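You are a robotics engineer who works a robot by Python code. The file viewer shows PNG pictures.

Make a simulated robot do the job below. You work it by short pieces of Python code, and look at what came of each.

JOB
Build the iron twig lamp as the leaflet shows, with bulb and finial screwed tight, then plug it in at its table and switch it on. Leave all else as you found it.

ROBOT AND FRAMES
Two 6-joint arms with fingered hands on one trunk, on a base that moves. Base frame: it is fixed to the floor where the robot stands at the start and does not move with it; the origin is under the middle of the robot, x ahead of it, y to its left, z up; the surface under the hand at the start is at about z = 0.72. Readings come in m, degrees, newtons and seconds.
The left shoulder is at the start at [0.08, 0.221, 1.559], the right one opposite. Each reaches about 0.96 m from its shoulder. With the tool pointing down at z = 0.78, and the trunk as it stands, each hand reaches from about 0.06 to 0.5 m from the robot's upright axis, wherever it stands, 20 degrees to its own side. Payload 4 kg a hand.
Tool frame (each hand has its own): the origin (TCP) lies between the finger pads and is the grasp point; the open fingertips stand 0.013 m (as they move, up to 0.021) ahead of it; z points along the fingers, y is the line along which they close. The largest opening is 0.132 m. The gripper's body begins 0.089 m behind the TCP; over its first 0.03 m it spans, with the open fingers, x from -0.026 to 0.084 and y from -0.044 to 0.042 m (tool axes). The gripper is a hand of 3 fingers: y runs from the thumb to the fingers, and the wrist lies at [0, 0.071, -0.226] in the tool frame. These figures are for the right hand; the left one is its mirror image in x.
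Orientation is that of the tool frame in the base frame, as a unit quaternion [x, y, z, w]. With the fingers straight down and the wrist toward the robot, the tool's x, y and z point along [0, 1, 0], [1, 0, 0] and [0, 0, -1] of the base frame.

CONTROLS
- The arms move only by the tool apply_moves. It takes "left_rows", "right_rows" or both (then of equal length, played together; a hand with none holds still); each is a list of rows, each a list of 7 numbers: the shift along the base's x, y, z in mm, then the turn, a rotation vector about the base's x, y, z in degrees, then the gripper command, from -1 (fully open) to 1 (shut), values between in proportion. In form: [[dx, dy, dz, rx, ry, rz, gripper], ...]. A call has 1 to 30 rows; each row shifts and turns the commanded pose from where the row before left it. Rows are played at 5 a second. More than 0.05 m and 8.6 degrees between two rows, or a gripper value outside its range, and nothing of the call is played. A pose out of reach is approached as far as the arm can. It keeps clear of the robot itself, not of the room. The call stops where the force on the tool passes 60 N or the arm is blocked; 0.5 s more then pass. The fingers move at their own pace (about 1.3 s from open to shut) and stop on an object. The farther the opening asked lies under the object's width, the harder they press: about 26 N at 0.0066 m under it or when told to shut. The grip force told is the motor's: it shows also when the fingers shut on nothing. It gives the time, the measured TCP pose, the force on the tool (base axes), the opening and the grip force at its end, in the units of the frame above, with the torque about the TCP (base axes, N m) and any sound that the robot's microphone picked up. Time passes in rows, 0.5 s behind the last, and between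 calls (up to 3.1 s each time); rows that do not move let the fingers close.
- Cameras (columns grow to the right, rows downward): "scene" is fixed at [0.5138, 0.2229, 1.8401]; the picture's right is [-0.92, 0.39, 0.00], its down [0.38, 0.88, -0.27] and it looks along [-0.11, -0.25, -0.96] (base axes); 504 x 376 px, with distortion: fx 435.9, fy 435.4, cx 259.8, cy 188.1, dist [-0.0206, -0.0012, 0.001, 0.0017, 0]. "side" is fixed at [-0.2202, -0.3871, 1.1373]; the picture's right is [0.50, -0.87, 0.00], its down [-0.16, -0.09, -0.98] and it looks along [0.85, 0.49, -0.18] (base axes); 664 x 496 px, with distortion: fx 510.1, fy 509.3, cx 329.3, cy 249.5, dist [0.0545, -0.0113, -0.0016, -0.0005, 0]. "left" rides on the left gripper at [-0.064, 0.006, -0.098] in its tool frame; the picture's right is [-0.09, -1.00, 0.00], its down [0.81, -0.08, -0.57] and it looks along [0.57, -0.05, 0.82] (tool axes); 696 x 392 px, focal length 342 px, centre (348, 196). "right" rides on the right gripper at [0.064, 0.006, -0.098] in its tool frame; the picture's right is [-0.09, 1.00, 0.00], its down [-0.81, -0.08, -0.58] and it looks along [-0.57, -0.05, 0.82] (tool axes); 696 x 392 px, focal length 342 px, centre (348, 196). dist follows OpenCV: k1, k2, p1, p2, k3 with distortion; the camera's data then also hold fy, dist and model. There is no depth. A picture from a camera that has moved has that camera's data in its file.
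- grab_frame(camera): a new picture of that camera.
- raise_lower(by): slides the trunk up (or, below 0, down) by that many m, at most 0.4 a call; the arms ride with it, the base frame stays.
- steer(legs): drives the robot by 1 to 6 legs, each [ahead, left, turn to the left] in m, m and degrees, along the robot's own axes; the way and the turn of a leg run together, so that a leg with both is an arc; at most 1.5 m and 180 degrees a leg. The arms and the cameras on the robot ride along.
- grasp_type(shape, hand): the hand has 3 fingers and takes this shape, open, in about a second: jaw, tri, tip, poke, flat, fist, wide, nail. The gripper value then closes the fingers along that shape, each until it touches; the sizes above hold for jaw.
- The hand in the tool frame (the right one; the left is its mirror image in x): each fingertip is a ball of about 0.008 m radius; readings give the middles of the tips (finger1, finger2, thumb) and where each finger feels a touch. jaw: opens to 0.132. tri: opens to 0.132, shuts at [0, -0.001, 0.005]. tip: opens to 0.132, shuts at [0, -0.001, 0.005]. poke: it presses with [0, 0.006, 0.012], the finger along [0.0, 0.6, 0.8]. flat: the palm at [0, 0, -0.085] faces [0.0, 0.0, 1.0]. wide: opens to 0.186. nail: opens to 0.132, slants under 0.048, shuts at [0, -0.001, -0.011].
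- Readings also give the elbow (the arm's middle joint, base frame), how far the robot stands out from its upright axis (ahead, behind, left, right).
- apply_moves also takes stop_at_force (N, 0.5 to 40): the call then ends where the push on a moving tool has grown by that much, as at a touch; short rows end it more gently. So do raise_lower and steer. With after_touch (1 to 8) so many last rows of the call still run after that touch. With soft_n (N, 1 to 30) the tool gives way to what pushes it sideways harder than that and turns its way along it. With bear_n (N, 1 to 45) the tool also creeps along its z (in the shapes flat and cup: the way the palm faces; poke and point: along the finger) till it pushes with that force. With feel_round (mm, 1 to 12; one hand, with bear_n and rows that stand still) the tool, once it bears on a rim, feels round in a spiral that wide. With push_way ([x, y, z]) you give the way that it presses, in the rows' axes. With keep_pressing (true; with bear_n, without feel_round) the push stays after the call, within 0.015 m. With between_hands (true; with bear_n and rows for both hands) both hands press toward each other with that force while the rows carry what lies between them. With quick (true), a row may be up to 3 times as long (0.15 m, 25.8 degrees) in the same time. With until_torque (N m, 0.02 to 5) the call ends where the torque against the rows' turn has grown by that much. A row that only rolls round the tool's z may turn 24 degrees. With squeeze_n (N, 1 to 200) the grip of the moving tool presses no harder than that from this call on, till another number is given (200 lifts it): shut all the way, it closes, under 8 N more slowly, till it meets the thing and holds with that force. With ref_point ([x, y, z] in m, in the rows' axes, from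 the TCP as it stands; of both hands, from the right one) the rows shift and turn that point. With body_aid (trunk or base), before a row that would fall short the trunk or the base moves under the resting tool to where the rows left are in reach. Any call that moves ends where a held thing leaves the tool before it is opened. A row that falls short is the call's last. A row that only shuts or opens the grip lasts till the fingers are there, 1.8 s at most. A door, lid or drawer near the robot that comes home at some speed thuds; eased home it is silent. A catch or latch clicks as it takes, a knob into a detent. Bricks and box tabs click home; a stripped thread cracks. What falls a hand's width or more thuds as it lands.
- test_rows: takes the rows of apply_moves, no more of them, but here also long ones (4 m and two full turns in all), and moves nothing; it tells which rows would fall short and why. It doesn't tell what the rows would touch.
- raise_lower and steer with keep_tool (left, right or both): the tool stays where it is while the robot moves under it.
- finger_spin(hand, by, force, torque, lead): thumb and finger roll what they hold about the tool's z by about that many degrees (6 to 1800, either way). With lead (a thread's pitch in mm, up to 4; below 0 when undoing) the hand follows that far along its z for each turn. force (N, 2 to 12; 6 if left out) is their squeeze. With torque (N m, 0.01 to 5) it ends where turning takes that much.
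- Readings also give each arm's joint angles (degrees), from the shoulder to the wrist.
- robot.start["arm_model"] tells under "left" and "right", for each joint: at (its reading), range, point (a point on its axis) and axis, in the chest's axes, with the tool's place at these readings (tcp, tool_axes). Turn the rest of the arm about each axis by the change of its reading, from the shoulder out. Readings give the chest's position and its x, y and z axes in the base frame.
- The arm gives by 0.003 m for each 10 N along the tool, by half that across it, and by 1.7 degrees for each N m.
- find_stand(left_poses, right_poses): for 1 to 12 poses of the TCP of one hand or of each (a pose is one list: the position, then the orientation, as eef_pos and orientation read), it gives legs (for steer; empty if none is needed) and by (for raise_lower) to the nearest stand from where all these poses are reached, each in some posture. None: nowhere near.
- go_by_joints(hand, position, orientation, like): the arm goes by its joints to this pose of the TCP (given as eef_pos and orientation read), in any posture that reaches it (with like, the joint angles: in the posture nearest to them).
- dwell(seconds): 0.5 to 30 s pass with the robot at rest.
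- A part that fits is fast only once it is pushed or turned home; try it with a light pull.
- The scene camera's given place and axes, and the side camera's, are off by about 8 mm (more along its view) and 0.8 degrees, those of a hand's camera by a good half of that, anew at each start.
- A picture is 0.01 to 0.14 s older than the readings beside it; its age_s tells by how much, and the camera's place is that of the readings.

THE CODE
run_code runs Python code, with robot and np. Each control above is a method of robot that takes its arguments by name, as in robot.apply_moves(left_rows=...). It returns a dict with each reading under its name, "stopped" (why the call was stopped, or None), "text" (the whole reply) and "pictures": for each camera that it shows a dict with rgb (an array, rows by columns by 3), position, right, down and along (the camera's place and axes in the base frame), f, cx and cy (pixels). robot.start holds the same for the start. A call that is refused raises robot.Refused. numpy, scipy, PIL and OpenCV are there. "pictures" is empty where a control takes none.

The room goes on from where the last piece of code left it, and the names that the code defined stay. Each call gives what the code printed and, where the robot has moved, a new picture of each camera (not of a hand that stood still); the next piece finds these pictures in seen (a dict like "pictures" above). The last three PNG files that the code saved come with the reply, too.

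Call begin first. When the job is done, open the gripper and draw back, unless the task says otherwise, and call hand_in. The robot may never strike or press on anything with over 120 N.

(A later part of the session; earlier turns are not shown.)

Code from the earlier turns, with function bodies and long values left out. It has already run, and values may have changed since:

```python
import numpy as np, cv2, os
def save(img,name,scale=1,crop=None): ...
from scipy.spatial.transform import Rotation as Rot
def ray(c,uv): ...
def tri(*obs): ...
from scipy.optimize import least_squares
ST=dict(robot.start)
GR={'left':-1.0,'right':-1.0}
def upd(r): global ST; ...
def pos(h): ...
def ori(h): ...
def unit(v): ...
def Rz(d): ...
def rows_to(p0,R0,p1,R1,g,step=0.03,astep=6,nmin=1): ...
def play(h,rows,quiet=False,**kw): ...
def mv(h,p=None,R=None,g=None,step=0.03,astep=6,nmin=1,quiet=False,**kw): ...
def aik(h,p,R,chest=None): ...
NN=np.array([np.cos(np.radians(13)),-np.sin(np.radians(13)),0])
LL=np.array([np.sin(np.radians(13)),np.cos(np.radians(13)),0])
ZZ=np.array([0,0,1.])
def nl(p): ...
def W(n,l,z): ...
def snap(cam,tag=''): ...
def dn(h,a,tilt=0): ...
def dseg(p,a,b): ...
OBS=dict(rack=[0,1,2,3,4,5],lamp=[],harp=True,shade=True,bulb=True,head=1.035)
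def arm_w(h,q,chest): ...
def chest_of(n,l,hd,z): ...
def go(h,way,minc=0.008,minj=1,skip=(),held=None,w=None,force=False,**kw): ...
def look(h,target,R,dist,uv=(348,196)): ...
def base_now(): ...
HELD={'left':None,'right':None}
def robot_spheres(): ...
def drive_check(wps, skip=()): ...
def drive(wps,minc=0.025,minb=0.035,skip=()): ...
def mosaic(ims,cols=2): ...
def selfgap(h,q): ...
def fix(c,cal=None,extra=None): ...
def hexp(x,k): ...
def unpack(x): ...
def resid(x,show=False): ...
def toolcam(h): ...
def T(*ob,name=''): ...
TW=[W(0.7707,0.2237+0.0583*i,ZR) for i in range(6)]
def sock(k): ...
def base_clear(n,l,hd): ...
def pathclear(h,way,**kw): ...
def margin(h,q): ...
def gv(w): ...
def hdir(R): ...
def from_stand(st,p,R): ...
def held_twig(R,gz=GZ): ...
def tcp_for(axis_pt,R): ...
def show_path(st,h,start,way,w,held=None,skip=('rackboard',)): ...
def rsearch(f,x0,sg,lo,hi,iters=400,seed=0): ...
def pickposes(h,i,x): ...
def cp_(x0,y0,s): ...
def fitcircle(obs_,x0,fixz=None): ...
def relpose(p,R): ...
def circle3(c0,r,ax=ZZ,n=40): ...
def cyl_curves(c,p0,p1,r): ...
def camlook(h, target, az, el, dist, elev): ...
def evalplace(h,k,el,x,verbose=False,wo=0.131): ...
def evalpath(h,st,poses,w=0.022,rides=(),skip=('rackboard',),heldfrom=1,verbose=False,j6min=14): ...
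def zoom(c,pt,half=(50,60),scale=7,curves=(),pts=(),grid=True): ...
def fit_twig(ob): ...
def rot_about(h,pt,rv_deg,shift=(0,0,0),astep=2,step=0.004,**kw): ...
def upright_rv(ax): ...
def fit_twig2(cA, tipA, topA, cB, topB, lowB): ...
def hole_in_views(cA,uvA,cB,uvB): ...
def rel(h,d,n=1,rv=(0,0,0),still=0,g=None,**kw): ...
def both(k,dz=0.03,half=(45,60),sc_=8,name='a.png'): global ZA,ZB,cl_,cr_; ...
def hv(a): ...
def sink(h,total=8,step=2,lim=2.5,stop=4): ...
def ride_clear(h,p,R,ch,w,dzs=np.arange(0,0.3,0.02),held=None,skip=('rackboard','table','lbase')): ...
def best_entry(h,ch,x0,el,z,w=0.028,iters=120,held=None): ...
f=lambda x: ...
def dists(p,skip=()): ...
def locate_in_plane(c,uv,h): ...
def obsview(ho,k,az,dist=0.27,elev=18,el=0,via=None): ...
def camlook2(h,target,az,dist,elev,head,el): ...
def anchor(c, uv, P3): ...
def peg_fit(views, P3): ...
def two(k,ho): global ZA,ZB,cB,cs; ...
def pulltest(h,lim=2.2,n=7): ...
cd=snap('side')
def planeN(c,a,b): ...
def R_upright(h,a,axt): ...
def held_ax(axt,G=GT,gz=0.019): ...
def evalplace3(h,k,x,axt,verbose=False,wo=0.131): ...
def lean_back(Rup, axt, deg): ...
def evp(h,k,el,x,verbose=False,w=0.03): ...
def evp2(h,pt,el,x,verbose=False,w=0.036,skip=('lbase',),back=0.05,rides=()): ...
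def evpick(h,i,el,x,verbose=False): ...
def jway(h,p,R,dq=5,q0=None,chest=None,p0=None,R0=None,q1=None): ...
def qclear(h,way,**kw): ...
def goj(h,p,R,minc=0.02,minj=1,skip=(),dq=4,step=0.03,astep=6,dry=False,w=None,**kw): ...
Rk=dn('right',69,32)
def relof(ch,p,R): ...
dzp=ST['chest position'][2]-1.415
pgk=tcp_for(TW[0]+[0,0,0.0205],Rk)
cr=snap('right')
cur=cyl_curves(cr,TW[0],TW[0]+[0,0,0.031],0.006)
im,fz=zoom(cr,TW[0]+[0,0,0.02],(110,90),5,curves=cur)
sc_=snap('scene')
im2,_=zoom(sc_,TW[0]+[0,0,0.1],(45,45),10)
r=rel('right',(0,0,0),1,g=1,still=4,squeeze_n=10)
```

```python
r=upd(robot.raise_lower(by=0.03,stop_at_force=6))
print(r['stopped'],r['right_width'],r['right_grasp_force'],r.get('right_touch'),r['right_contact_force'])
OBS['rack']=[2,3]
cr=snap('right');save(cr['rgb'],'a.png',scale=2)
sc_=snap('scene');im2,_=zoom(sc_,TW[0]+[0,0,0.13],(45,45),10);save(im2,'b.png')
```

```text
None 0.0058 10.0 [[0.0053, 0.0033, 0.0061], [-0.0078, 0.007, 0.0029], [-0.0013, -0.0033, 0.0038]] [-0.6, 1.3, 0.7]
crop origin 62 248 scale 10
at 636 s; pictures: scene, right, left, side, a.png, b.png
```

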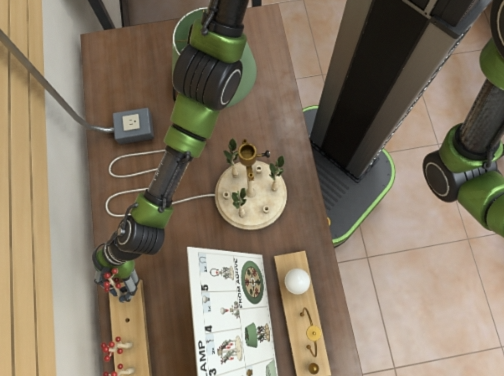

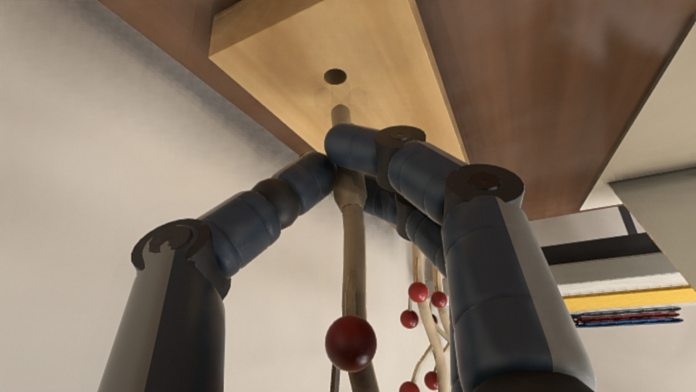

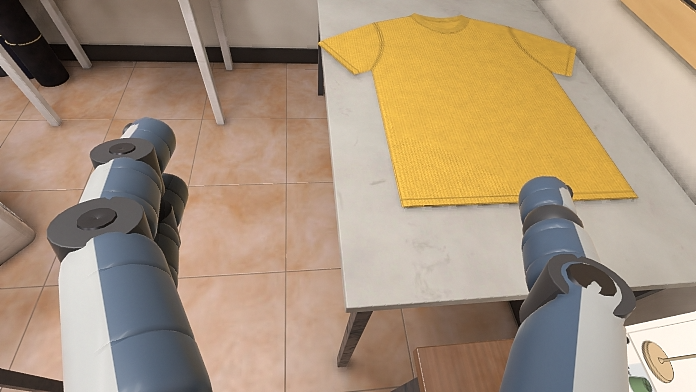

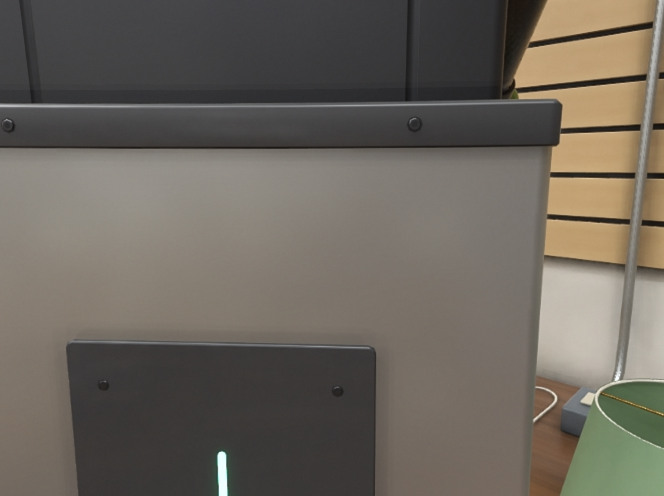

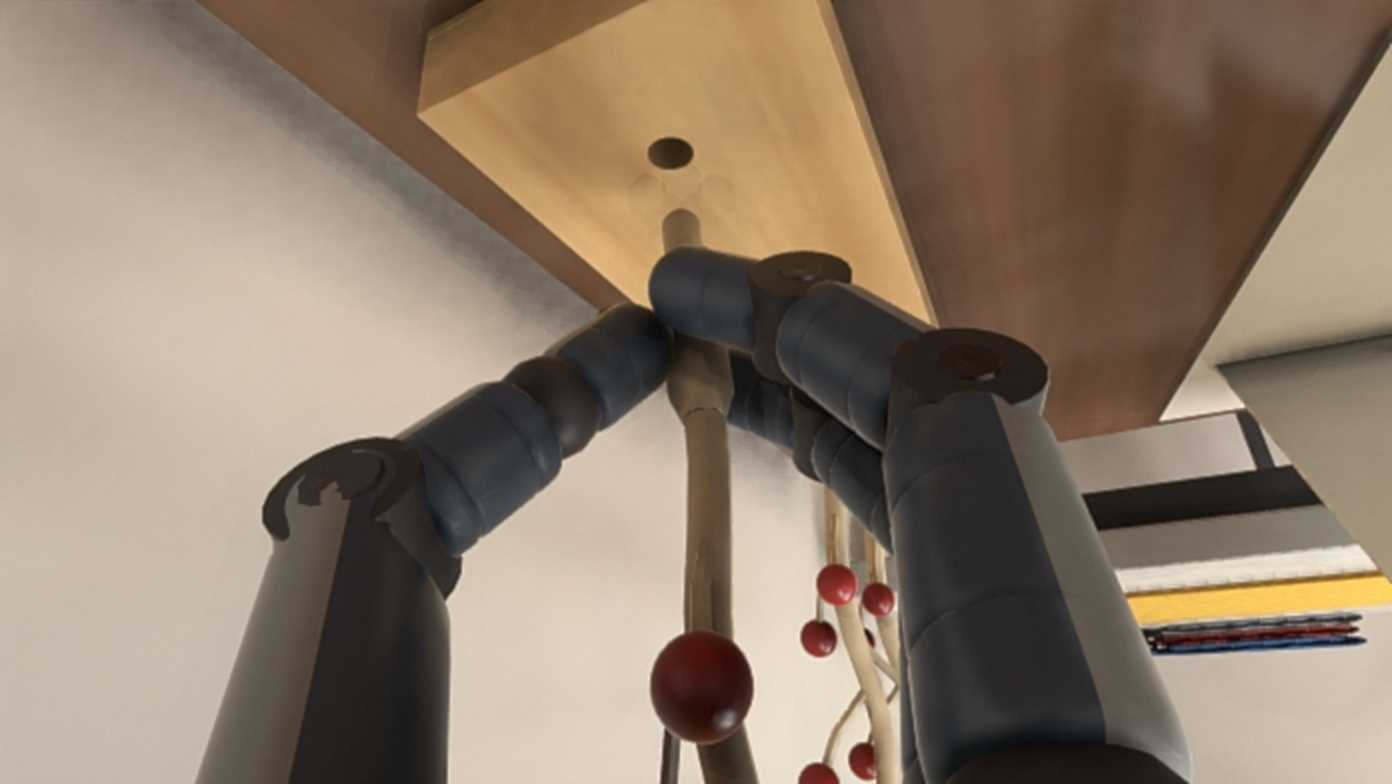

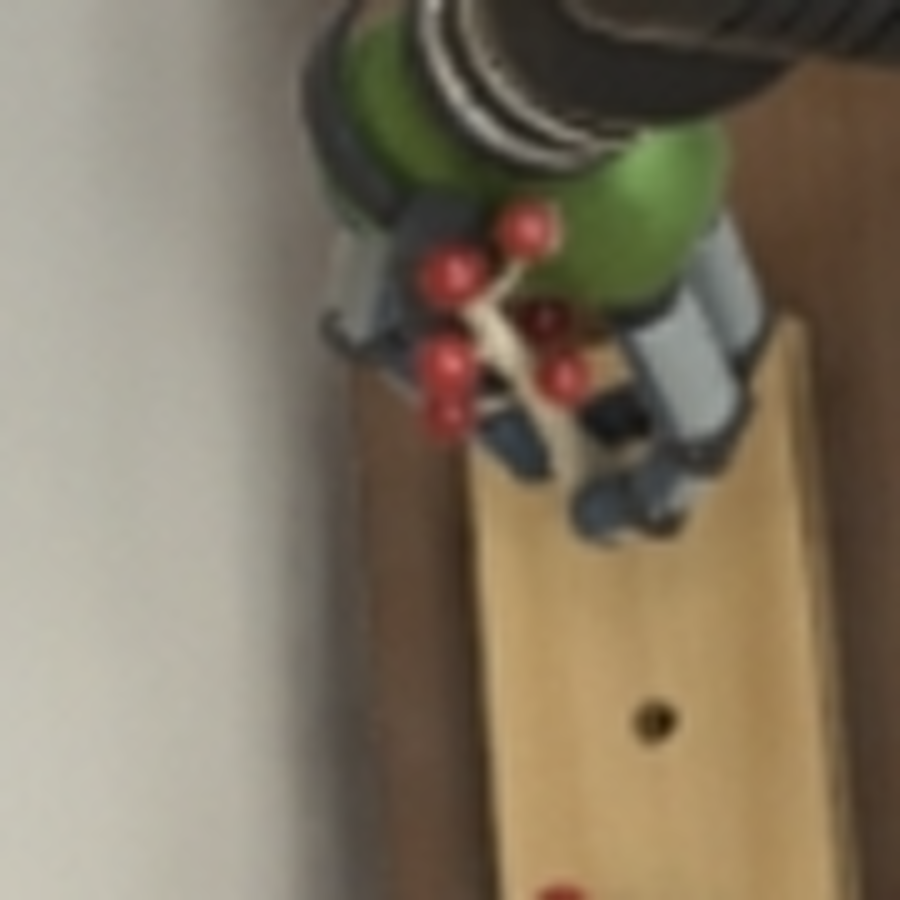

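```python
def tool_ray(c,h,uv):
    o,v=ray(fix(c),uv);R=ori(h);return R.T@(o-pos(h)),R.T@v
def twig_from_cam(c,h,tipuv,coneuv,G=(-0.001,0.002,0.0047),L=0.053):
    o,v1=tool_ray(c,h,tipuv);_,v2=tool_ray(c,h,coneuv);G=np.array(G)
    def f(x):
        a=o+v1*x[0];b=o+v2*x[1];u=unit(b-a);d=(G-a)-u*((G-a)@u)
        return np.r_[np.linalg.norm(b-a)-L,d,0.3*((G-a)@u-0.0375)]
    x=least_squares(f,[0.15,0.12]).x;a=o+v1*x[0];b=o+v2*x[1];u=unit(b-a)
    print('tip',a,'axis',u,'res',np.round(f(x)*1000,1),'el %.1f'%np.degrees(np.arcsin(-u[2])));return a,u
TIPT,AXT=twig_from_cam(cr,'right',(681/2,218/2),(706/2,416/2))
def R_up(h,a,axt):
    R0=dn(h,a,30); v=R0@axt
    R1=Rot.from_rotvec(upright_rv(v),degrees=True).as_matrix()@R0
    hz=np.degrees(np.arctan2(R1[:,2]@LL,R1[:,2]@NN))
    return Rz(a-hz)@R1
def held_tip(tip,axt): return np.array([[*(tip+axt*s),0.006] for s in np.arange(0.004,0.09,0.01)]+[[*(tip+axt*s),0.022] for s in np.arange(0.11,0.19,0.01)])
HELD['right']=held_tip(TIPT,AXT)
SIDEP=np.array(fix(cd)['position'])
def column_s(st):
    c,s=np.cos(np.radians(st[2])),np.sin(np.radians(st[2]))
    return np.array([[*W(st[0]+c*x-s*y,st[1]+s*x+c*y,z),0.045] for x in (-0.18,-0.13,-0.08) for y in (-0.095,-0.03,0.03,0.095) for z in np.arange(0.8,1.25,0.05)])
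def sight(a,b,S): return float((dseg(S[:,:3],a,b)-S[:,3]).min())
def evp3(h,k,x,axt,tipt,verbose=False,w=0.034,sidevis=True):
    st=x[:4];a=x[4]
    R=R_up(h,a,axt);pg=sock(k)-[0,0,0.017]-R@tipt
    f=evalpath(h,st,[(pg,R),(pg+[0,0,.025],R),(pg-0.05*hdir(R)+[0,0,.0],R),(pg-0.05*hdir(R)+[0,0,.05],R)],w=w,skip=('lbase',),heldfrom=9,verbose=verbose,j6min=20)
    if f<-0.5 or not sidevis: return f
    ch=chest_of(*st);q=[q for q in aik(h,pg+[0,0,.025],R,ch) if q[5]<0][0]
    v=sight(SIDEP,sock(k)+[0,0,0.01],np.vstack([arm_w(h,q,ch),column_s(st)]))
    if verbose: print('   sight %.3f'%v)
    return min(f,v+0.015)+0.02*min(v,0.05)
for seed,x0 in enumerate([[-0.03,-0.1,20,1.38,180],[0.05,0.0,10,1.42,170]]):
    fx,x=rsearch(lambda x:evp3('right',0,x,AXT,TIPT),x0,[.03,.04,8,.03,8],[-0.4,-0.6,-90,1.15,120],[0.2,0.6,130,1.55,220],iters=250,seed=seed)
    print(round(fx,4),np.round(x,3));evp3('right',0,x,AXT,TIPT,True)
```

```text
tip [0.0111 0.0018 0.0398] axis [-0.3274  0.0601 -0.943 ] res [ 0.  -0.  -2.  -0.1 -0.1] el 70.6
0.0254 [ -0.076  -0.152  37.365   1.415 192.356]
    [0.487 0.019 0.792] 0 q [  8.  21.   0.  63.  41. -83. 119.] fing 0.013 ltw5 body 0.019 ('ltw1', 1) held 1.000 ()
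    [0.487 0.019 0.817] 0 q [  8.  21.   0.  68.  40. -87. 122.] fing 0.006 ltw5 body 0.019 ('ltw1', 1) held 1.000 ()
    [0.536 0.03  0.792] 0 q [ 10.  32.   0.  46.  41. -79. 114.] fing 0.058 ltw5 body 0.054 ('head', 32) held 1.000 ()
    [0.536 0.03  0.842] 0 q [ 10.  29.   0.  59.  40. -87. 121.] fing 0.048 ltw1 body 0.064 ('ltw1', 1) held 1.000 ()
   sight 0.050
0.0254 [  0.126  -0.079  -2.603   1.482 192.354]
    [0.487 0.019 0.792] 0 q [-38.  16.   0.  60.  42. -72. 119.] fing 0.013 ltw5 body 0.019 ('ltw1', 1) held 1.000 ()
    [0.487 0.019 0.817] 0 q [-38.  14.   0.  66.  41. -76. 122.] fing 0.006 ltw5 body 0.019 ('ltw1', 1) held 1.000 ()
    [0.536 0.03  0.792] 0 q [-36.  26.   0.  44.  43. -70. 113.] fing 0.058 ltw5 body 0.063 ('ltw1', 1) held 1.000 ()
    [0.536 0.03  0.842] 0 q [-36.  22.   0.  60.  41. -78. 121.] fing 0.048 ltw1 body 0.064 ('ltw1', 1) held 1.000 ()
   sight 0.065
at 636 s; pictures: none, as the robot has not moved
```

```python
drive([(*base_now(),0.13)],minc=0.01,skip=('rackboard',))
def gstate(h): print(h,ST[h+'_width'],ST[h+'_grasp_force'],ST.get(h+'_touch'))
gstate('right')
go('right',[(W(0.70,0.12,1.0),Rk),(W(0.68,0.08,1.14),Rk)],minc=0.012,step=0.015)
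gstate('right')
drive([(-0.07,-0.155,37.9,0)])
gstate('right')
Rp=R_up('right',190,AXT);pgp=sock(0)-[0,0,0.017]-Rp@TIPT
Rl=lean_back(Rp,AXT,12)
print(nl(Rl@AXT),ST['chest position'][2])
goj('right',W(0.57,0.02,1.10),Rl,dry=True)
```

```text
drive [ 0.1238 -0.1637 37.9     0.13  ] base 0.053 [('0.282', 'ltw3', 77), ('0.015', 'wall', 42), ('0.311', 'head', 3)]
base [ 0.124 -0.164 37.9  ] chest z 1.5753
right 0.0044 4.2 [None, [-0.0072, 0.0077, 0.0027], [-0.001, -0.0046, 0.004]]
  -> [0.7  0.12 1.  ] q [-12.   6.   0.  88. -35. -57. -88.] jm 33 jump 7 | body 0.037 ('wall', 5) | fing 0.021 ('wall', 42) | held 0.061 ('wall', 9)
  -> [0.68 0.08 1.14] q [ -10.    3.    0.  115.  -28.  -77. -103.] jm 30 jump 3 | body 0.103 ('wall', 5) | fing 0.087 ('wall', 42) | held 0.127 ('wall', 9)
right pos [ 0.6818 -0.0764  1.1395] F [0.4, 0.8, -1.1] T [0.04, -0.02, 0.02] w 0.0046 gf 4.8 q [-10.1, 2.6, 0.0, 115.6, -27.8, -76.5, -103.1] stopped: None
right 0.0046 4.8 [None, [-0.0063, 0.0071, 0.004], [-0.0013, -0.0026, 0.0042]]
  drive [-0.07  -0.155 37.9    0.   ] base 0.074 [('0.353', 'head', 77), ('0.100', 'head', 0), ('0.400', 'head', 3)]
base [-0.07  -0.153 38.   ] chest z 1.5761
right 0.0042 4.9 [None, [-0.0067, 0.0073, 0.0041], [-0.0016, -0.003, 0.0039]]
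[0.2048 0.0361 0.9781] 1.5761
-> [0.493 0.095 1.137] q [ -9.   4.   0. 113. -26. -77. -99.] jm 31 jump 2 | body 0.112 ('head', 3) | fing 0.101 ('head', 0) | held 0.103 ('head', 0)
  -> [0.517 0.131 1.139] q [ -7.   8.   0. 107. -19. -79. -75.] jm 34 jump 2 | body 0.096 ('head', 3) | fing 0.141 ('head', 3) | held 0.130 ('leaflet', 0)
  -> [0.57 0.02 1.1 ] q [  14.   40.    0.   54.   44. -101.  132.] jm 14 jump 2 | body 0.096 ('wall', 11) | fing 0.121 ('head', 16) | held 0.112 ('head', 0)
  clear 0.096 jm 14
at 646 s; pictures: scene, right, left, side
```

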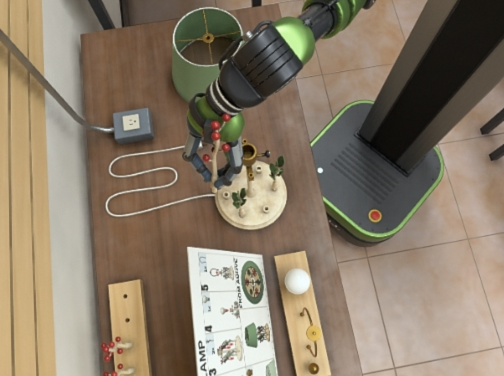

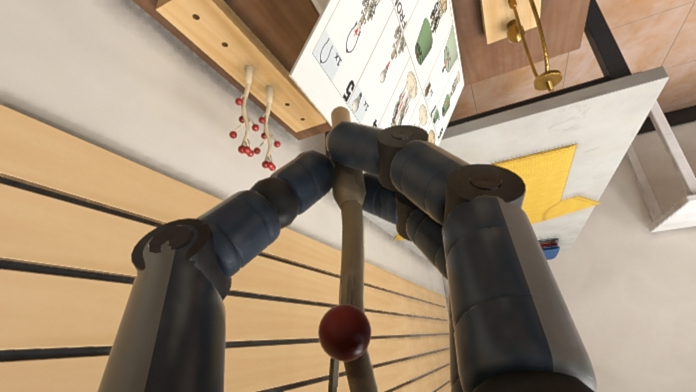

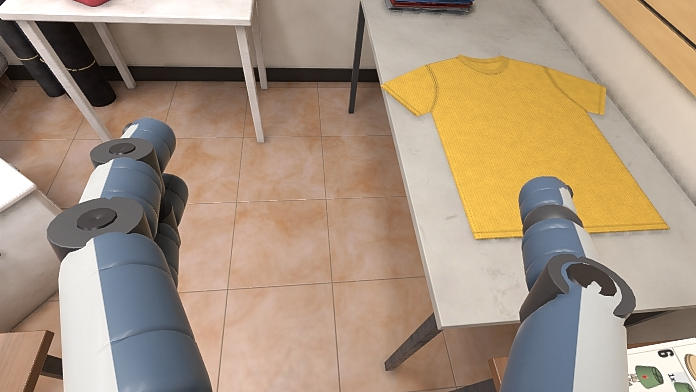

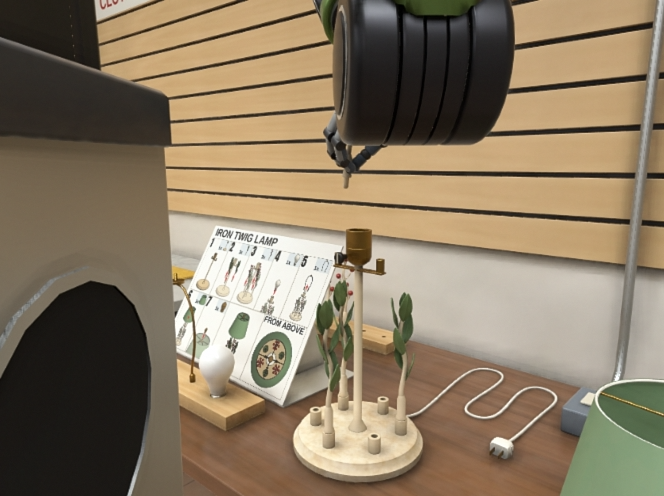

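```python
R0=ori('right');P0=pos('right')
Rl0=lean_back(R_up('right',69,AXT),AXT,12)
way=[(W(0.55,0.0,1.10),Rl0)]+[(W(0.55,0.0,1.10)+(W(0.56,0.02,1.05)-W(0.55,0,1.10))*t,Rz(-239*t)@Rl0) for t in np.linspace(0,1,9)[1:]]
pathclear('right',way)
```

```text
-> [0.55 0.   1.1 ] q [   5.    2.    0.  111.  -20.  -73. -106.] jm 29 jump 2 | body 0.117 ('head', 3) | fing 0.086 ('head', 3) | held 0.089 ('head', 0)
  -> [0.551 0.002 1.094] q [ -4.   5.   0. 106. -40. -90. -73.] jm 25 jump 4 | body 0.094 ('head', 3) | fing 0.093 ('head', 4) | held 0.103 ('head', 0)
  -> [0.553 0.005 1.088] q [  -9.   13.    0.   95.  -47. -111.  -47.] jm 4 jump 3 | body 0.068 ('head', 3) | fing 0.093 ('head', 4) | held 0.108 ('head', 0)
  -> [0.554 0.008 1.081] q [ -10.   23.    0.   79.  -40. -128.  -18.] jm -13 jump 4 | body 0.066 ('head', 3) | fing 0.090 ('head', 42) | held 0.112 ('head', 1)
  -> [0.555 0.01  1.075] q [  -7.   35.    0.   59.  -19. -135.   19.] jm -20 jump 4 | body 0.078 ('head', 3) | fing 0.072 ('head', 42) | held 0.112 ('head', 1)
  -> [0.556 0.012 1.069] q [  -3.   46.    0.   38.    5. -128.   54.] jm -20 jump 4 | body 0.113 ('head', 1) | fing 0.069 ('head', 42) | held 0.109 ('head', 0)
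  -> [0.558 0.015 1.062] q [   2.   56.    0.   17.   18. -114.   73.] jm -99 jump 4 | body 0.122 ('leaflet', 3) | fing 0.072 ('head', 42) | held 0.106 ('head', 0)
  -> [0.559 0.017 1.056] q [   9.   52.    0.   24.   36. -103.  101.] jm -99 jump 22 | body 0.097 ('wall', 11) | fing 0.095 ('head', 36) | held 0.100 ('head', 0)
  -> [0.56 0.02 1.05] q [ 13.  39.   0.  47.  44. -95. 127.] jm 12 jump 3 | body 0.096 ('wall', 11) | fing 0.094 ('head', 16) | held 0.097 ('head', 0)
at 646 s; pictures: none, as the robot has not moved
```

```python
for a in (69,40,10,-20,-50,-80,-110,-140,-170):
    s=''
    for lean in (12,30,45):
        for (n_,l_,z_) in ((0.55,0,1.10),(0.58,-0.12,0.93),(0.62,-0.05,0.88)):
            R_=lean_back(R_up('right',a,AXT),AXT,lean);qq=[q for q in aik('right',W(n_,l_,z_),R_) if q[5]<0]
            s+=' | %4.0f %4.0f'%((qq[0][3],qq[0][5]) if qq else (0,0))
    print(a,s)
way,q1=jway('right',W(0.57,0.02,1.10),Rl,dq=20)
for p_,R_ in way: print(np.round(nl(p_),3),np.round(R_.T@(-ZZ),2),'tilt %.0f'%np.degrees(np.arccos((R_@AXT)[2])))
```

```text
69  |  111  -73 |   86  -41 |   63  -32 |  112  -53 |   82  -25 |   58  -12 |  108  -34 |   72  -23 |   45  -14
40  |  108  -90 |   87  -58 |   62  -54 |  111  -72 |   86  -37 |   62  -37 |  109  -56 |   79  -22 |   52  -29
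10  |   98 -112 |   80  -83 |   49  -76 |  100 -101 |   80  -72 |   49  -68 |   98  -93 |   73  -66 |   36  -65
-20  |   83 -130 |   67 -103 |    0    0 |   82 -124 |   63  -98 |    0    0 |   76 -120 |   52  -95 |    0    0
-50  |   67 -140 |   46 -112 |    0    0 |   57 -137 |   27 -105 |    0    0 |   42 -133 |    0    0 |    0    0
-80  |   52 -137 |    0    0 |    0    0 |    0    0 |    0    0 |    0    0 |    0    0 |    0    0 |    0    0
-110  |   44 -127 |    0    0 |    0    0 |    0    0 |    0    0 |    0    0 |    0    0 |    0    0 |    0    0
-140  |   49 -116 |    0    0 |    0    0 |    0    0 |    0    0 |    0    0 |    0    0 |    0    0 |    0    0
-170  |   63 -104 |    0    0 |    0    0 |   22 -102 |    0    0 |    0    0 |    0    0 |    0    0 |    0    0
[0.507 0.121 1.138] [ 0.63 -0.27  0.73] tilt 25
[0.534 0.143 1.141] [ 0.6  -0.53  0.6 ] tilt 37
[0.567 0.153 1.144] [ 0.45 -0.74  0.5 ] tilt 48
[0.602 0.15  1.14 ] [ 0.23 -0.86  0.46] tilt 56
[0.634 0.137 1.131] [-0.01 -0.88  0.48] tilt 60
[0.657 0.117 1.115] [-0.21 -0.8   0.56] tilt 59
[0.669 0.092 1.095] [-0.33 -0.65  0.69] tilt 55
[0.667 0.067 1.077] [-0.33 -0.46  0.82] tilt 46
[0.652 0.046 1.064] [-0.22 -0.28  0.93] tilt 34
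[0.627 0.03  1.062] [-0.02 -0.14  0.99] tilt 20
[0.598 0.022 1.074] [ 0.25 -0.07  0.97] tilt 5
[0.57 0.02 1.1 ] [ 0.51 -0.09  0.85] tilt 12
at 646 s; pictures: none, as the robot has not moved
```

```python
for a in (105,115,125,135,145):
    fx,x=rsearch(lambda x:evp3('right',0,[*x,a],AXT,TIPT,w=0.028),[-0.05,-0.2,37,1.42],[.03,.04,8,.03],[-0.4,-0.6,-90,1.15],[0.2,0.6,130,1.56],iters=120,seed=1)
    print(a,round(fx,4),np.round(x,3));evp3('right',0,[*x,a],AXT,TIPT,True,w=0.028)
for a in (69,40,10,-20,-50,-80,-110,-140,-170):
    s=''
    for lean in (3,):
        for (n_,l_,z_) in ((0.30,-0.17,0.85),(0.30,-0.17,0.95),(0.4,-0.16,0.85),(0.4,-0.16,0.95),(0.5,-0.14,0.88),(0.56,-0.1,0.95)):
            R_=lean_back(R_up('right',a,AXT),AXT,lean);qq=[q for q in aik('right',W(n_,l_,z_),R_) if q[5]<0]
            s+=' | %4.0f %4.0f %4.0f'%((qq[0][1],qq[0][3],qq[0][5]) if qq else (0,0,0))
    print(a,s)
```

```text
105 -0.0668 [-0.088 -0.198  9.384  1.43 ]
    [0.489 0.013 0.792] 0 q [ -30.   28.    0.   50.  -12.  -39. -132.] fing -0.014 ltw5 body -0.034 ('ltw5', 7) held 1.000 ()
    [0.489 0.013 0.817] 0 q [ -30.   26.    0.   57.  -10.  -44. -134.] fing -0.015 ltw5 body -0.022 ('ltw5', 0) held 1.000 ()
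    [ 0.502 -0.035  0.792] 0 q [ -25.   24.    0.   56.   -6.  -40. -140.] fing -0.014 ltw5 body -0.002 ('ltw5', 0) held 1.000 ()
    [ 0.502 -0.035  0.842] 0 q [ -25.   22.    0.   68.   -5.  -50. -142.] fing -0.023 ltw5 body -0.000 ('ltw5', 0) held 1.000 ()
   sight 0.060
115 -0.0389 [-0.088 -0.198  9.384  1.43 ]
    [0.49  0.014 0.792] 0 q [ -28.   30.    0.   47.    0.  -36. -150.] fing -0.011 ltw5 body -0.024 ('ltw5', 7) held 1.000 ()
    [0.49  0.014 0.817] 0 q [ -28.   28.    0.   54.    0.  -42. -150.] fing -0.014 ltw5 body -0.016 ('ltw5', 0) held 1.000 ()
    [ 0.511 -0.032  0.792] 0 q [ -23.   28.    0.   50.    6.  -38. -159.] fing -0.005 ltw5 body 0.009 ('ltw5', 0) held 1.000 ()
    [ 0.511 -0.032  0.842] 0 q [ -23.   25.    0.   63.    5.  -48. -157.] fing -0.013 ltw5 body 0.011 ('ltw5', 0) held 1.000 ()
   sight 0.070
125 -0.0331 [-0.099 -0.165 16.438  1.43 ]
    [0.49  0.015 0.792] 0 q [ -16.   23.    0.   57.   15.  -42. -172.] fing -0.006 ltw5 body -0.015 ('ltw5', 8) held 1.000 ()
    [0.49  0.015 0.817] 0 q [ -16.   22.    0.   63.   13.  -47. -171.] fing -0.012 ltw5 body -0.009 ('ltw5', 0) held 1.000 ()
    [ 0.518 -0.026  0.792] 0 q [-11.  24.   0.  56.  20. -43. 180.] fing 0.004 ltw5 body 0.020 ('ltw5', 0) held 1.000 ()
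    [ 0.518 -0.026  0.842] 0 q [ -11.   22.    0.   67.   17.  -52. -176.] fing -0.003 ltw5 body 0.021 ('ltw5', 0) held 1.000 ()
   sight 0.051
135 -0.0228 [-0.069 -0.191  9.384  1.393]
    [0.49  0.015 0.792] 0 q [-26.  28.   0.  56.  19. -48. 180.] fing -0.000 ltw5 body -0.006 ('ltw5', 8) held 1.000 ()
    [0.49  0.015 0.817] 0 q [ -26.   27.    0.   62.   18.  -52. -178.] fing -0.009 ltw5 body -0.002 ('ltw5', 0) held 1.000 ()
    [ 0.525 -0.02   0.792] 0 q [-21.  30.   0.  52.  24. -48. 173.] fing 0.013 ltw5 body 0.031 ('ltw5', 0) held 1.000 ()
    [ 0.525 -0.02   0.842] 0 q [-21.  29.   0.  63.  21. -57. 177.] fing 0.007 ltw5 body 0.032 ('ltw5', 0) held 1.000 ()
   sight 0.052
145 -0.0066 [-0.079 -0.193  9.384  1.393]
    [0.49  0.016 0.792] 0 q [-25.  33.   0.  47.  28. -49. 164.] fing 0.002 ltw5 body 0.003 ('ltw5', 8) held 1.000 ()
    [0.49  0.016 0.817] 0 q [-25.  32.   0.  54.  26. -54. 167.] fing -0.004 ltw5 body 0.005 ('ltw5', 0) held 1.000 ()
    [ 0.531 -0.012  0.792] 0 q [-21.  39.   0.  37.  33. -47. 156.] fing 0.022 ltw5 body 0.041 ('ltw5', 0) held 1.000 ()
    [ 0.531 -0.012  0.842] 0 q [-21.  35.   0.  52.  28. -57. 163.] fing 0.016 ltw5 body 0.042 ('ltw5', 0) held 1.000 ()
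   sight 0.068
69  |  -35   99  -40 |  -42  120  -51 |  -23   93  -36 |  -28  113  -50 |  -10   88  -42 |   -2   92  -54
40  |  -31   97  -74 |  -37  118  -84 |  -21   91  -62 |  -25  112  -74 |   -9   87  -63 |    0   90  -73
10  |  -24   94  -96 |  -29  114 -109 |  -14   87  -87 |  -19  107 -100 |   -3   81  -86 |    6   82  -94
-20  |  -17   89 -108 |  -22  109 -123 |   -7   80 -104 |  -11  101 -119 |    6   71 -104 |   15   71 -111
-50  |  -12   84 -114 |  -16  105 -130 |    1   72 -112 |   -4   94 -129 |   15   60 -112 |   24   57 -119
-80  |   -8   81 -113 |  -12  102 -130 |    6   66 -113 |    1   89 -131 |   22   49 -112 |   32   44 -118
-110  |   -7   80 -108 |  -11  101 -123 |    8   63 -108 |    3   86 -125 |   26   43 -106 |   37   36 -110
-140  |   -9   82  -98 |  -13  103 -112 |    7   65  -99 |    2   88 -114 |   24   45  -98 |   34   41 -102
-170  |  -13   86  -86 |  -18  106  -99 |    2   71  -87 |   -2   93 -101 |   18   55  -87 |   27   53  -91
at 646 s; pictures: none, as the robot has not moved
```

```python
def yaw_way(h,P,a0,a1,axt,lean=5,j6=-108,da=15):
    way=[]
    for a in np.linspace(a0,a1,int(abs(a1-a0)/da)+1):
        R0=lean_back(R_up(h,a,axt),axt,lean)
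        def f(x):
            R_=Rot.from_rotvec([x[0],x[1],0],degrees=True).as_matrix()@R0
            qq=[q for q in aik(h,P,R_) if q[5]<0]
            if not qq: return [x[0],x[1],500,0]
            return [x[0],x[1],8*max(0,j6-qq[0][5]),3*max(0,22-qq[0][3])]
        x=least_squares(f,[0.01,0.01],diff_step=None,x_scale=1).x
        R_=Rot.from_rotvec([x[0],x[1],0],degrees=True).as_matrix()@R0;way.append((P,R_))
    print('tilts',[round(np.degrees(np.arccos(min(1,(R_@axt)[2])))) for _,R_ in way])
    return way
PY=W(0.555,-0.115,0.905)
wy=yaw_way('right',PY,69,-170,AXT)
way=[(W(0.56,-0.10,1.12),Rl0),(W(0.56,-0.11,0.98),Rl0)]+wy
pathclear('right',way)
```

```text
tilts [5, 5, 5, 5, 5, 5, 5, 8, 8, 5, 5, 5, 5, 5, 5, 5]
  -> [ 0.56 -0.1   1.12] q [  20.   -2.    0.  119.  -10.  -73. -120.] jm 25 jump 2 | body 0.120 ('head', 3) | fing 0.088 ('head', 0) | held 0.085 ('head', 0)
  -> [ 0.56 -0.11  0.98] q [  22.   -6.    0.   99.  -11.  -50. -117.] jm 21 jump 2 | body 0.141 ('ltw5', 0) | fing 0.085 ('ltw5', 3) | held 0.090 ('ltw5', 0)
  -> [ 0.555 -0.115  0.905] q [  19.   -3.    0.   85.  -20.  -44. -111.] jm 22 jump 3 | body 0.094 ('ltw5', 0) | fing 0.062 ('ltw5', 24) | held 0.081 ('ltw5', 9)
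  -> [ 0.555 -0.115  0.905] q [ 14.  -3.   0.  85. -34. -54. -87.] jm 24 jump 5 | body 0.083 ('ltw5', 0) | fing 0.059 ('ltw5', 8) | held 0.080 ('ltw5', 9)
  -> [ 0.555 -0.115  0.905] q [ 10.  -1.   0.  83. -40. -66. -68.] jm 24 jump 4 | body 0.072 ('ltw5', 0) | fing 0.053 ('ltw5', 8) | held 0.079 ('ltw5', 9)
  -> [ 0.555 -0.115  0.905] q [  6.   2.   0.  80. -42. -78. -53.] jm 26 jump 3 | body 0.053 ('ltw5', 3) | fing 0.050 ('ltw5', 9) | held 0.079 ('ltw5', 9)
  -> [ 0.555 -0.115  0.905] q [  4.   6.   0.  75. -41. -90. -39.] jm 25 jump 3 | body 0.027 ('ltw5', 3) | fing 0.049 ('ltw5', 11) | held 0.079 ('ltw5', 9)
  -> [ 0.555 -0.115  0.905] q [  3.  11.   0.  68. -37. -99. -25.] jm 16 jump 3 | body 0.004 ('ltw5', 3) | fing 0.049 ('ltw5', 12) | held 0.079 ('ltw5', 9)
  -> [ 0.555 -0.115  0.905] q [   4.   17.    0.   61.  -31. -106.  -11.] jm 9 jump 3 | body -0.007 ('ltw5', 3) | fing 0.051 ('ltw5', 13) | held 0.080 ('ltw5', 9)
  -> [ 0.555 -0.115  0.905] q [   4.   19.    0.   58.  -23. -108.    5.] jm 7 jump 3 | body -0.007 ('ltw5', 3) | fing 0.055 ('ltw5', 49) | held 0.079 ('ltw5', 9)
  -> [ 0.555 -0.115  0.905] q [   6.   36.    0.   28.  -14. -108.   21.] jm 5 jump 8 | body 0.004 ('ltw5', 3) | fing 0.048 ('ltw5', 47) | held 0.079 ('ltw5', 9)
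  -> [ 0.555 -0.115  0.905] q [   9.   35.    0.   31.   -4. -107.   33.] jm 7 jump 2 | body 0.035 ('ltw5', 3) | fing 0.042 ('ltw5', 45) | held 0.083 ('ltw5', 9)
  -> [ 0.555 -0.115  0.905] q [  11.   43.    0.   15.    4. -100.   42.] jm -99 jump 6 | body 0.051 ('ltw5', 5) | fing 0.039 ('ltw5', 44) | held 0.084 ('ltw5', 9)
  -> [ 0.555 -0.115  0.905] q [  11.   43.    0.   15.    4. -100.   42.] jm -99 jump 0 | body 9.000 () | fing 9.000 () | held 9.000 ()
  -> [ 0.555 -0.115  0.905] q [  11.   43.    0.   15.    4. -100.   42.] jm -99 jump 0 | body 9.000 () | fing 9.000 () | held 9.000 ()
  -> [ 0.555 -0.115  0.905] q [  11.   43.    0.   15.    4. -100.   42.] jm -99 jump 0 | body 9.000 () | fing 9.000 () | held 9.000 ()
  -> [ 0.555 -0.115  0.905] q [ 23.  39.   0.  23.  35. -87.  88.] jm -99 jump 42 | body 0.098 ('conduit', 11) | fing 0.063 ('ltw5', 42) | held 0.088 ('ltw5', 9)
  -> [ 0.555 -0.115  0.905] q [ 26.  32.   0.  37.  40. -84. 101.] jm 24 jump 3 | body 0.098 ('conduit', 11) | fing 0.068 ('ltw5', 42) | held 0.088 ('ltw5', 9)
at 646 s; pictures: none, as the robot has not moved
```

```python
go('right',[(W(0.52,-0.08,1.13),Rl0)],step=0.012,astep=1.5)
drive([(-0.15,-0.153,38,0)])
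PY=W(0.33,-0.17,0.87)
wy=yaw_way('right',PY,69,-170,AXT)
way=[(W(0.35,-0.16,1.08),Rl0),(W(0.335,-0.17,0.98),Rl0)]+wy
pathclear('right',way)
gstate('right')
```

```text
-> [ 0.52 -0.08  1.13] q [  15.   -6.    0.  125.  -14.  -76. -116.] jm 21 jump 2 | body 0.120 ('head', 3) | fing 0.083 ('head', 0) | held 0.077 ('head', 0)
right pos [ 0.4886 -0.1939  1.1309] F [0.5, 0.5, -0.7] T [0.02, 0.01, -0.01] w 0.0042 gf 7.0 q [14.6, -6.5, 0.0, 125.5, -13.8, -76.5, -115.8] stopped: None
  drive [-0.15  -0.153 38.     0.   ] base 0.238 [('0.394', 'rear', 77), ('0.076', 'head', 90), ('0.531', 'head', 3)]
base [-0.15  -0.155 38.1  ] chest z 1.5751
tilts [5, 5, 5, 5, 5, 5, 5, 9, 12, 13, 11, 8, 5, 5, 5, 5]
  -> [ 0.35 -0.16  1.08] q [  25.  -27.    0.  132.   -7.  -62. -123.] jm 0 jump 2 | body 0.191 ('head', 0) | fing 0.098 ('head', 16) | held 0.078 ('head', 0)
  -> [ 0.335 -0.17   0.98 ] q [  27.  -30.    0.  117.   -7.  -44. -123.] jm -3 jump 2 | body 0.169 ('shade', 3) | fing 0.129 ('head', 16) | held 0.128 ('head', 0)
  -> [ 0.33 -0.17  0.87] q [  20.  -24.    0.   97.  -24.  -35. -107.] jm -2 jump 3 | body 0.109 ('shade', 5) | fing 0.094 ('shade', 42) | held 0.107 ('table', 0)
  -> [ 0.33 -0.17  0.87] q [ 12. -24.   0.  97. -39. -48. -77.] jm 3 jump 7 | body 0.110 ('shade', 5) | fing 0.093 ('shade', 42) | held 0.107 ('table', 0)
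  -> [ 0.33 -0.17  0.87] q [  4. -22.   0.  96. -44. -63. -57.] jm 3 jump 5 | body 0.120 ('shade', 5) | fing 0.094 ('shade', 42) | held 0.107 ('table', 0)
  -> [ 0.33 -0.17  0.87] q [ -1. -19.   0.  94. -43. -78. -42.] jm 5 jump 3 | body 0.134 ('shade', 5) | fing 0.099 ('shade', 42) | held 0.107 ('table', 0)
  -> [ 0.33 -0.17  0.87] q [ -4. -15.   0.  91. -39. -91. -29.] jm 9 jump 3 | body 0.136 ('ltw3', 0) | fing 0.108 ('shade', 42) | held 0.107 ('table', 0)
  -> [ 0.33 -0.17  0.87] q [  -4.  -11.    0.   87.  -34. -101.  -17.] jm 13 jump 3 | body 0.109 ('head', 11) | fing 0.117 ('ltw3', 8) | held 0.107 ('table', 0)
  -> [ 0.33 -0.17  0.87] q [  -3.   -7.    0.   83.  -27. -108.   -4.] jm 7 jump 3 | body 0.085 ('head', 11) | fing 0.112 ('ltw3', 8) | held 0.107 ('table', 0)
  -> [ 0.33 -0.17  0.87] q [  -1.   -6.    0.   84.  -18. -108.   11.] jm 7 jump 3 | body 0.084 ('head', 11) | fing 0.112 ('ltw3', 8) | held 0.108 ('table', 0)
  -> [ 0.33 -0.17  0.87] q [   1.   -5.    0.   83.  -10. -108.   25.] jm 7 jump 3 | body 0.073 ('ltw3', 3) | fing 0.111 ('ltw5', 8) | held 0.108 ('table', 0)
  -> [ 0.33 -0.17  0.87] q [   4.   -3.    0.   82.   -2. -108.   38.] jm 7 jump 3 | body 0.052 ('ltw3', 3) | fing 0.109 ('ltw3', 15) | held 0.109 ('table', 0)
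  -> [ 0.33 -0.17  0.87] q [   7.   -1.    0.   79.    6. -108.   51.] jm 7 jump 3 | body 0.040 ('ltw3', 3) | fing 0.108 ('ltw5', 13) | held 0.109 ('table', 0)
  -> [ 0.33 -0.17  0.87] q [  11.    2.    0.   75.   14. -108.   63.] jm 7 jump 2 | body 0.039 ('ltw3', 3) | fing 0.100 ('ltw5', 15) | held 0.108 ('table', 0)
  -> [ 0.33 -0.17  0.87] q [  17.    7.    0.   69.   22. -108.   73.] jm 7 jump 2 | body 0.028 ('ltw5', 3) | fing 0.096 ('ltw5', 15) | held 0.107 ('table', 0)
  -> [ 0.33 -0.17  0.87] q [  22.    7.    0.   67.   30. -104.   83.] jm 8 jump 2 | body 0.027 ('ltw5', 3) | fing 0.097 ('ltw3', 50) | held 0.107 ('table', 0)
  -> [ 0.33 -0.17  0.87] q [ 26.   6.   0.  69.  35. -99.  94.] jm 12 jump 2 | body 0.037 ('ltw5', 3) | fing 0.091 ('ltw5', 50) | held 0.107 ('table', 0)
  -> [ 0.33 -0.17  0.87] q [ 29.   3.   0.  73.  39. -92. 103.] jm 18 jump 2 | body 0.061 ('ltw5', 3) | fing 0.089 ('ltw5', 50) | held 0.107 ('table', 0)
right 0.0042 7.4 [[0.0045, 0.0029, 0.0045], [-0.0066, 0.0072, 0.004], [-0.0008, -0.0028, 0.0037]]
at 651 s; pictures: scene, right, left, side
```

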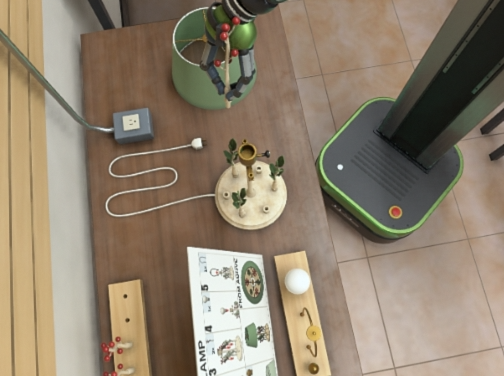

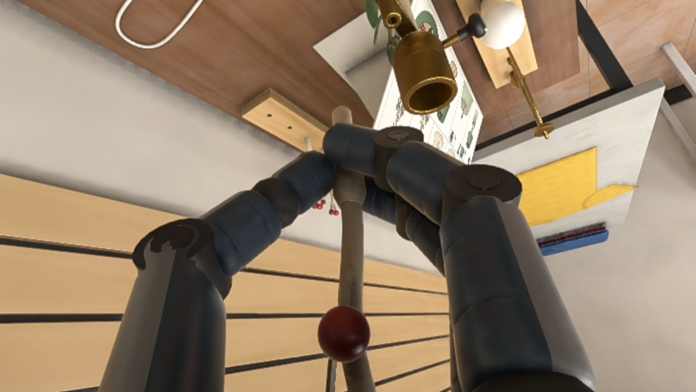

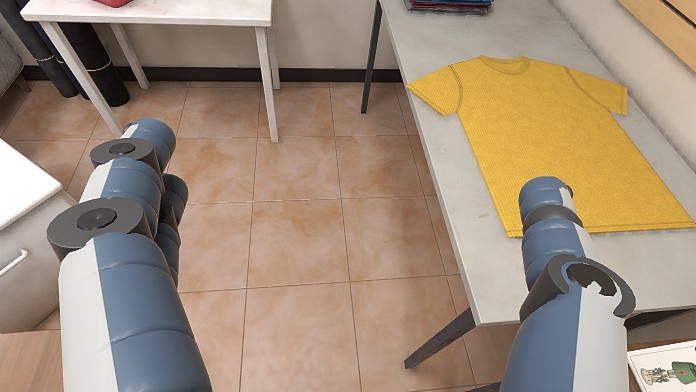

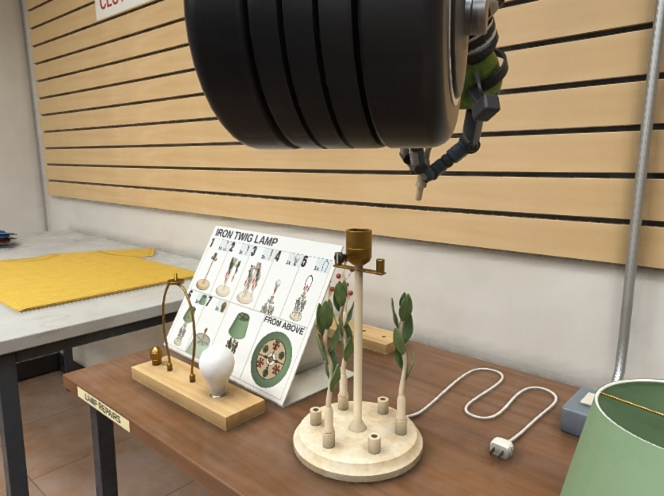

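```python
def playway(h,way,step=0.012,astep=2,minc=0.015,minj=1,skip=(),**kw):
    c,m,_=qclear(h,way,skip=skip);print('  clear %.3f jm %.0f'%(c,m))
    if c<minc or m<minj: raise RuntimeError('path refused')
    rows=[];pp,RR=pos(h),ori(h)
    for p1,R1 in way: rows+=rows_to(pp,RR,p1,R1,GR[h],step,astep);pp,RR=np.array(p1),R1
    r=play(h,rows,**kw)
    if r['stopped']: raise RuntimeError(str(r['stopped']))
    e=np.linalg.norm(pos(h)-pp)
    if e>0.008: print(r['text'][-400:]);raise RuntimeError('fell short %.3f'%e)
    return r
PY=W(0.32,-0.19,0.87)
wy=yaw_way('right',PY,15,-170,AXT)
way=[(W(0.40,-0.16,1.06),lean_back(R_up('right',35,AXT),AXT,8)),(W(0.34,-0.18,0.96),lean_back(R_up('right',20,AXT),AXT,5))]+wy
playway('right',way,astep=2.5)
gstate('right')
```

```text
tilts [5, 5, 5, 6, 9, 12, 13, 12, 9, 5, 5, 5, 5]
-> [ 0.4  -0.16  1.06] q [ 10. -17.   0. 123. -37. -84. -80.] jm 10 jump 3 | body 0.185 ('head', 0) | fing 0.097 ('head', 16) | held 0.078 ('head', 0)
  -> [ 0.32 -0.19  0.87] q [  19.    3.    0.   74.   21. -108.   73.] jm 7 jump 2 | body 0.050 ('ltw5', 3) | fing 0.113 ('shade', 24) | held 0.108 ('table', 0)
  -> [ 0.32 -0.19  0.87] q [ 32.   1.   0.  75.  38. -94. 101.] jm 16 jump 2 | body 0.083 ('ltw5', 3) | fing 0.097 ('shade', 8) | held 0.107 ('table', 0)
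  clear 0.050 jm 5
right pos [ 0.2673 -0.2572  0.8724] F [-0.8, -0.5, -0.3] T [-0.02, 0.0, -0.05] w 0.0024 gf 8.7 q [32.7, 0.5, 0.0, 75.7, 37.9, -94.8, 101.0] stopped: None
right 0.0024 8.7 [[0.0056, 0.0008, 0.0056], [-0.0075, 0.0063, 0.0044], [-0.0007, -0.0025, 0.0039]]
at 676 s; pictures: scene, right, side
```

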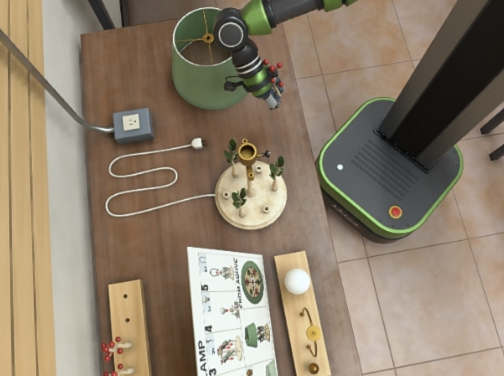

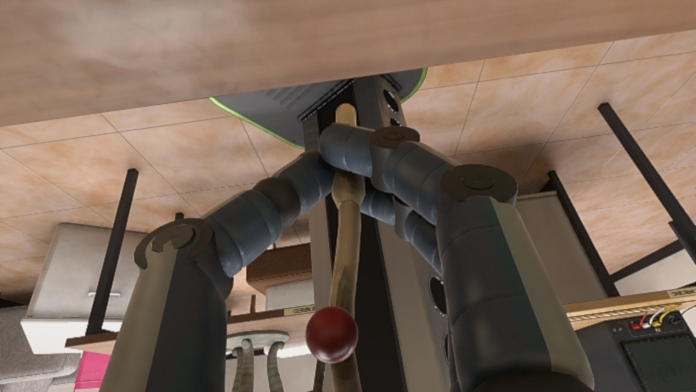

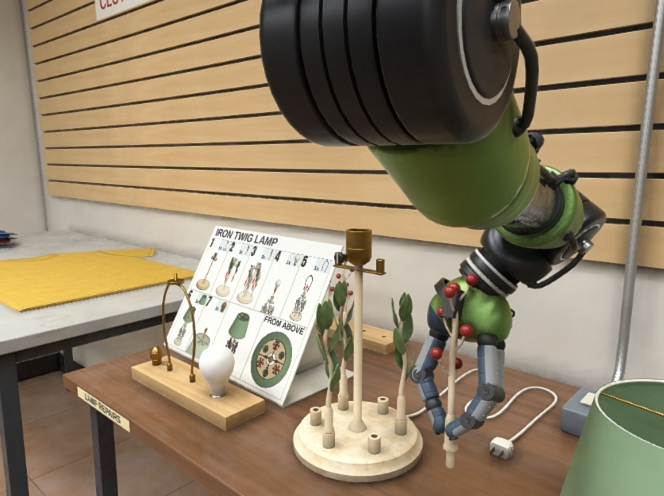

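```python
cs=snap('side');cr=snap('right')
tipw=pos('right')+ori('right')@TIPT
a,ZA=zoom(cs,tipw+[0,0,0.035],(35,50),9);b,ZB=zoom(cr,tipw+[0,0,0.025],(60,75),6)
save(np.hstack([a,b]),'a.png')
```

```text
crop origin 415 380 scale 9
crop origin 286 78 scale 6
at 676 s; pictures: a.png
```

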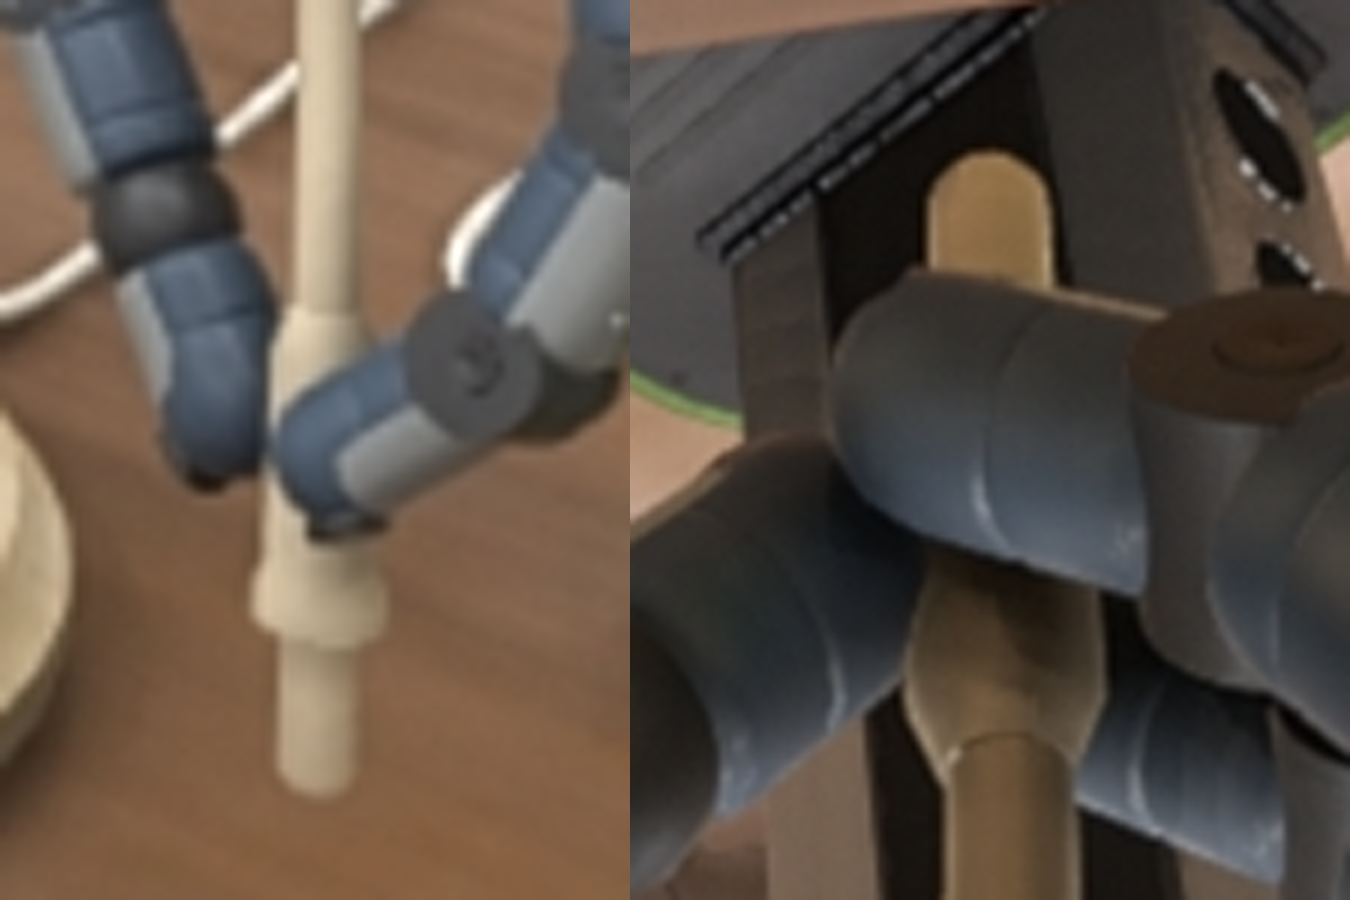

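```python
t_,e1=tri((fix(cs),ZA(316,782)),(fix(cr),ZB(988-630,182)))
c_,e2=tri((fix(cs),ZA(326,302)),(fix(cr),ZB(1011-630,760)))
R=ori('right');P=pos('right')
print(R.T@(t_-P),R.T@unit(c_-t_),np.linalg.norm(c_-t_),e1,e2)
print(twig_from_cam(cr,'right',ZB(988-630,182),ZB(1011-630,760),G=(-0.0015,0.002,0.0047)))
```

```text
[0.0096 0.0037 0.0433] [-0.2879 -0.0062 -0.9576] 0.05430366585642061 [0.0004, 0.0004] [0.0007, 0.0007]
tip [0.0103 0.0041 0.0419] axis [-0.304  -0.0032 -0.9527] res [-0.1  0.  -2.   0.   0.5] el 72.3
(array([0.0103, 0.0041, 0.0419]), array([-0.304 , -0.0032, -0.9527]))
at 676 s; pictures: none, as the robot has not moved
```

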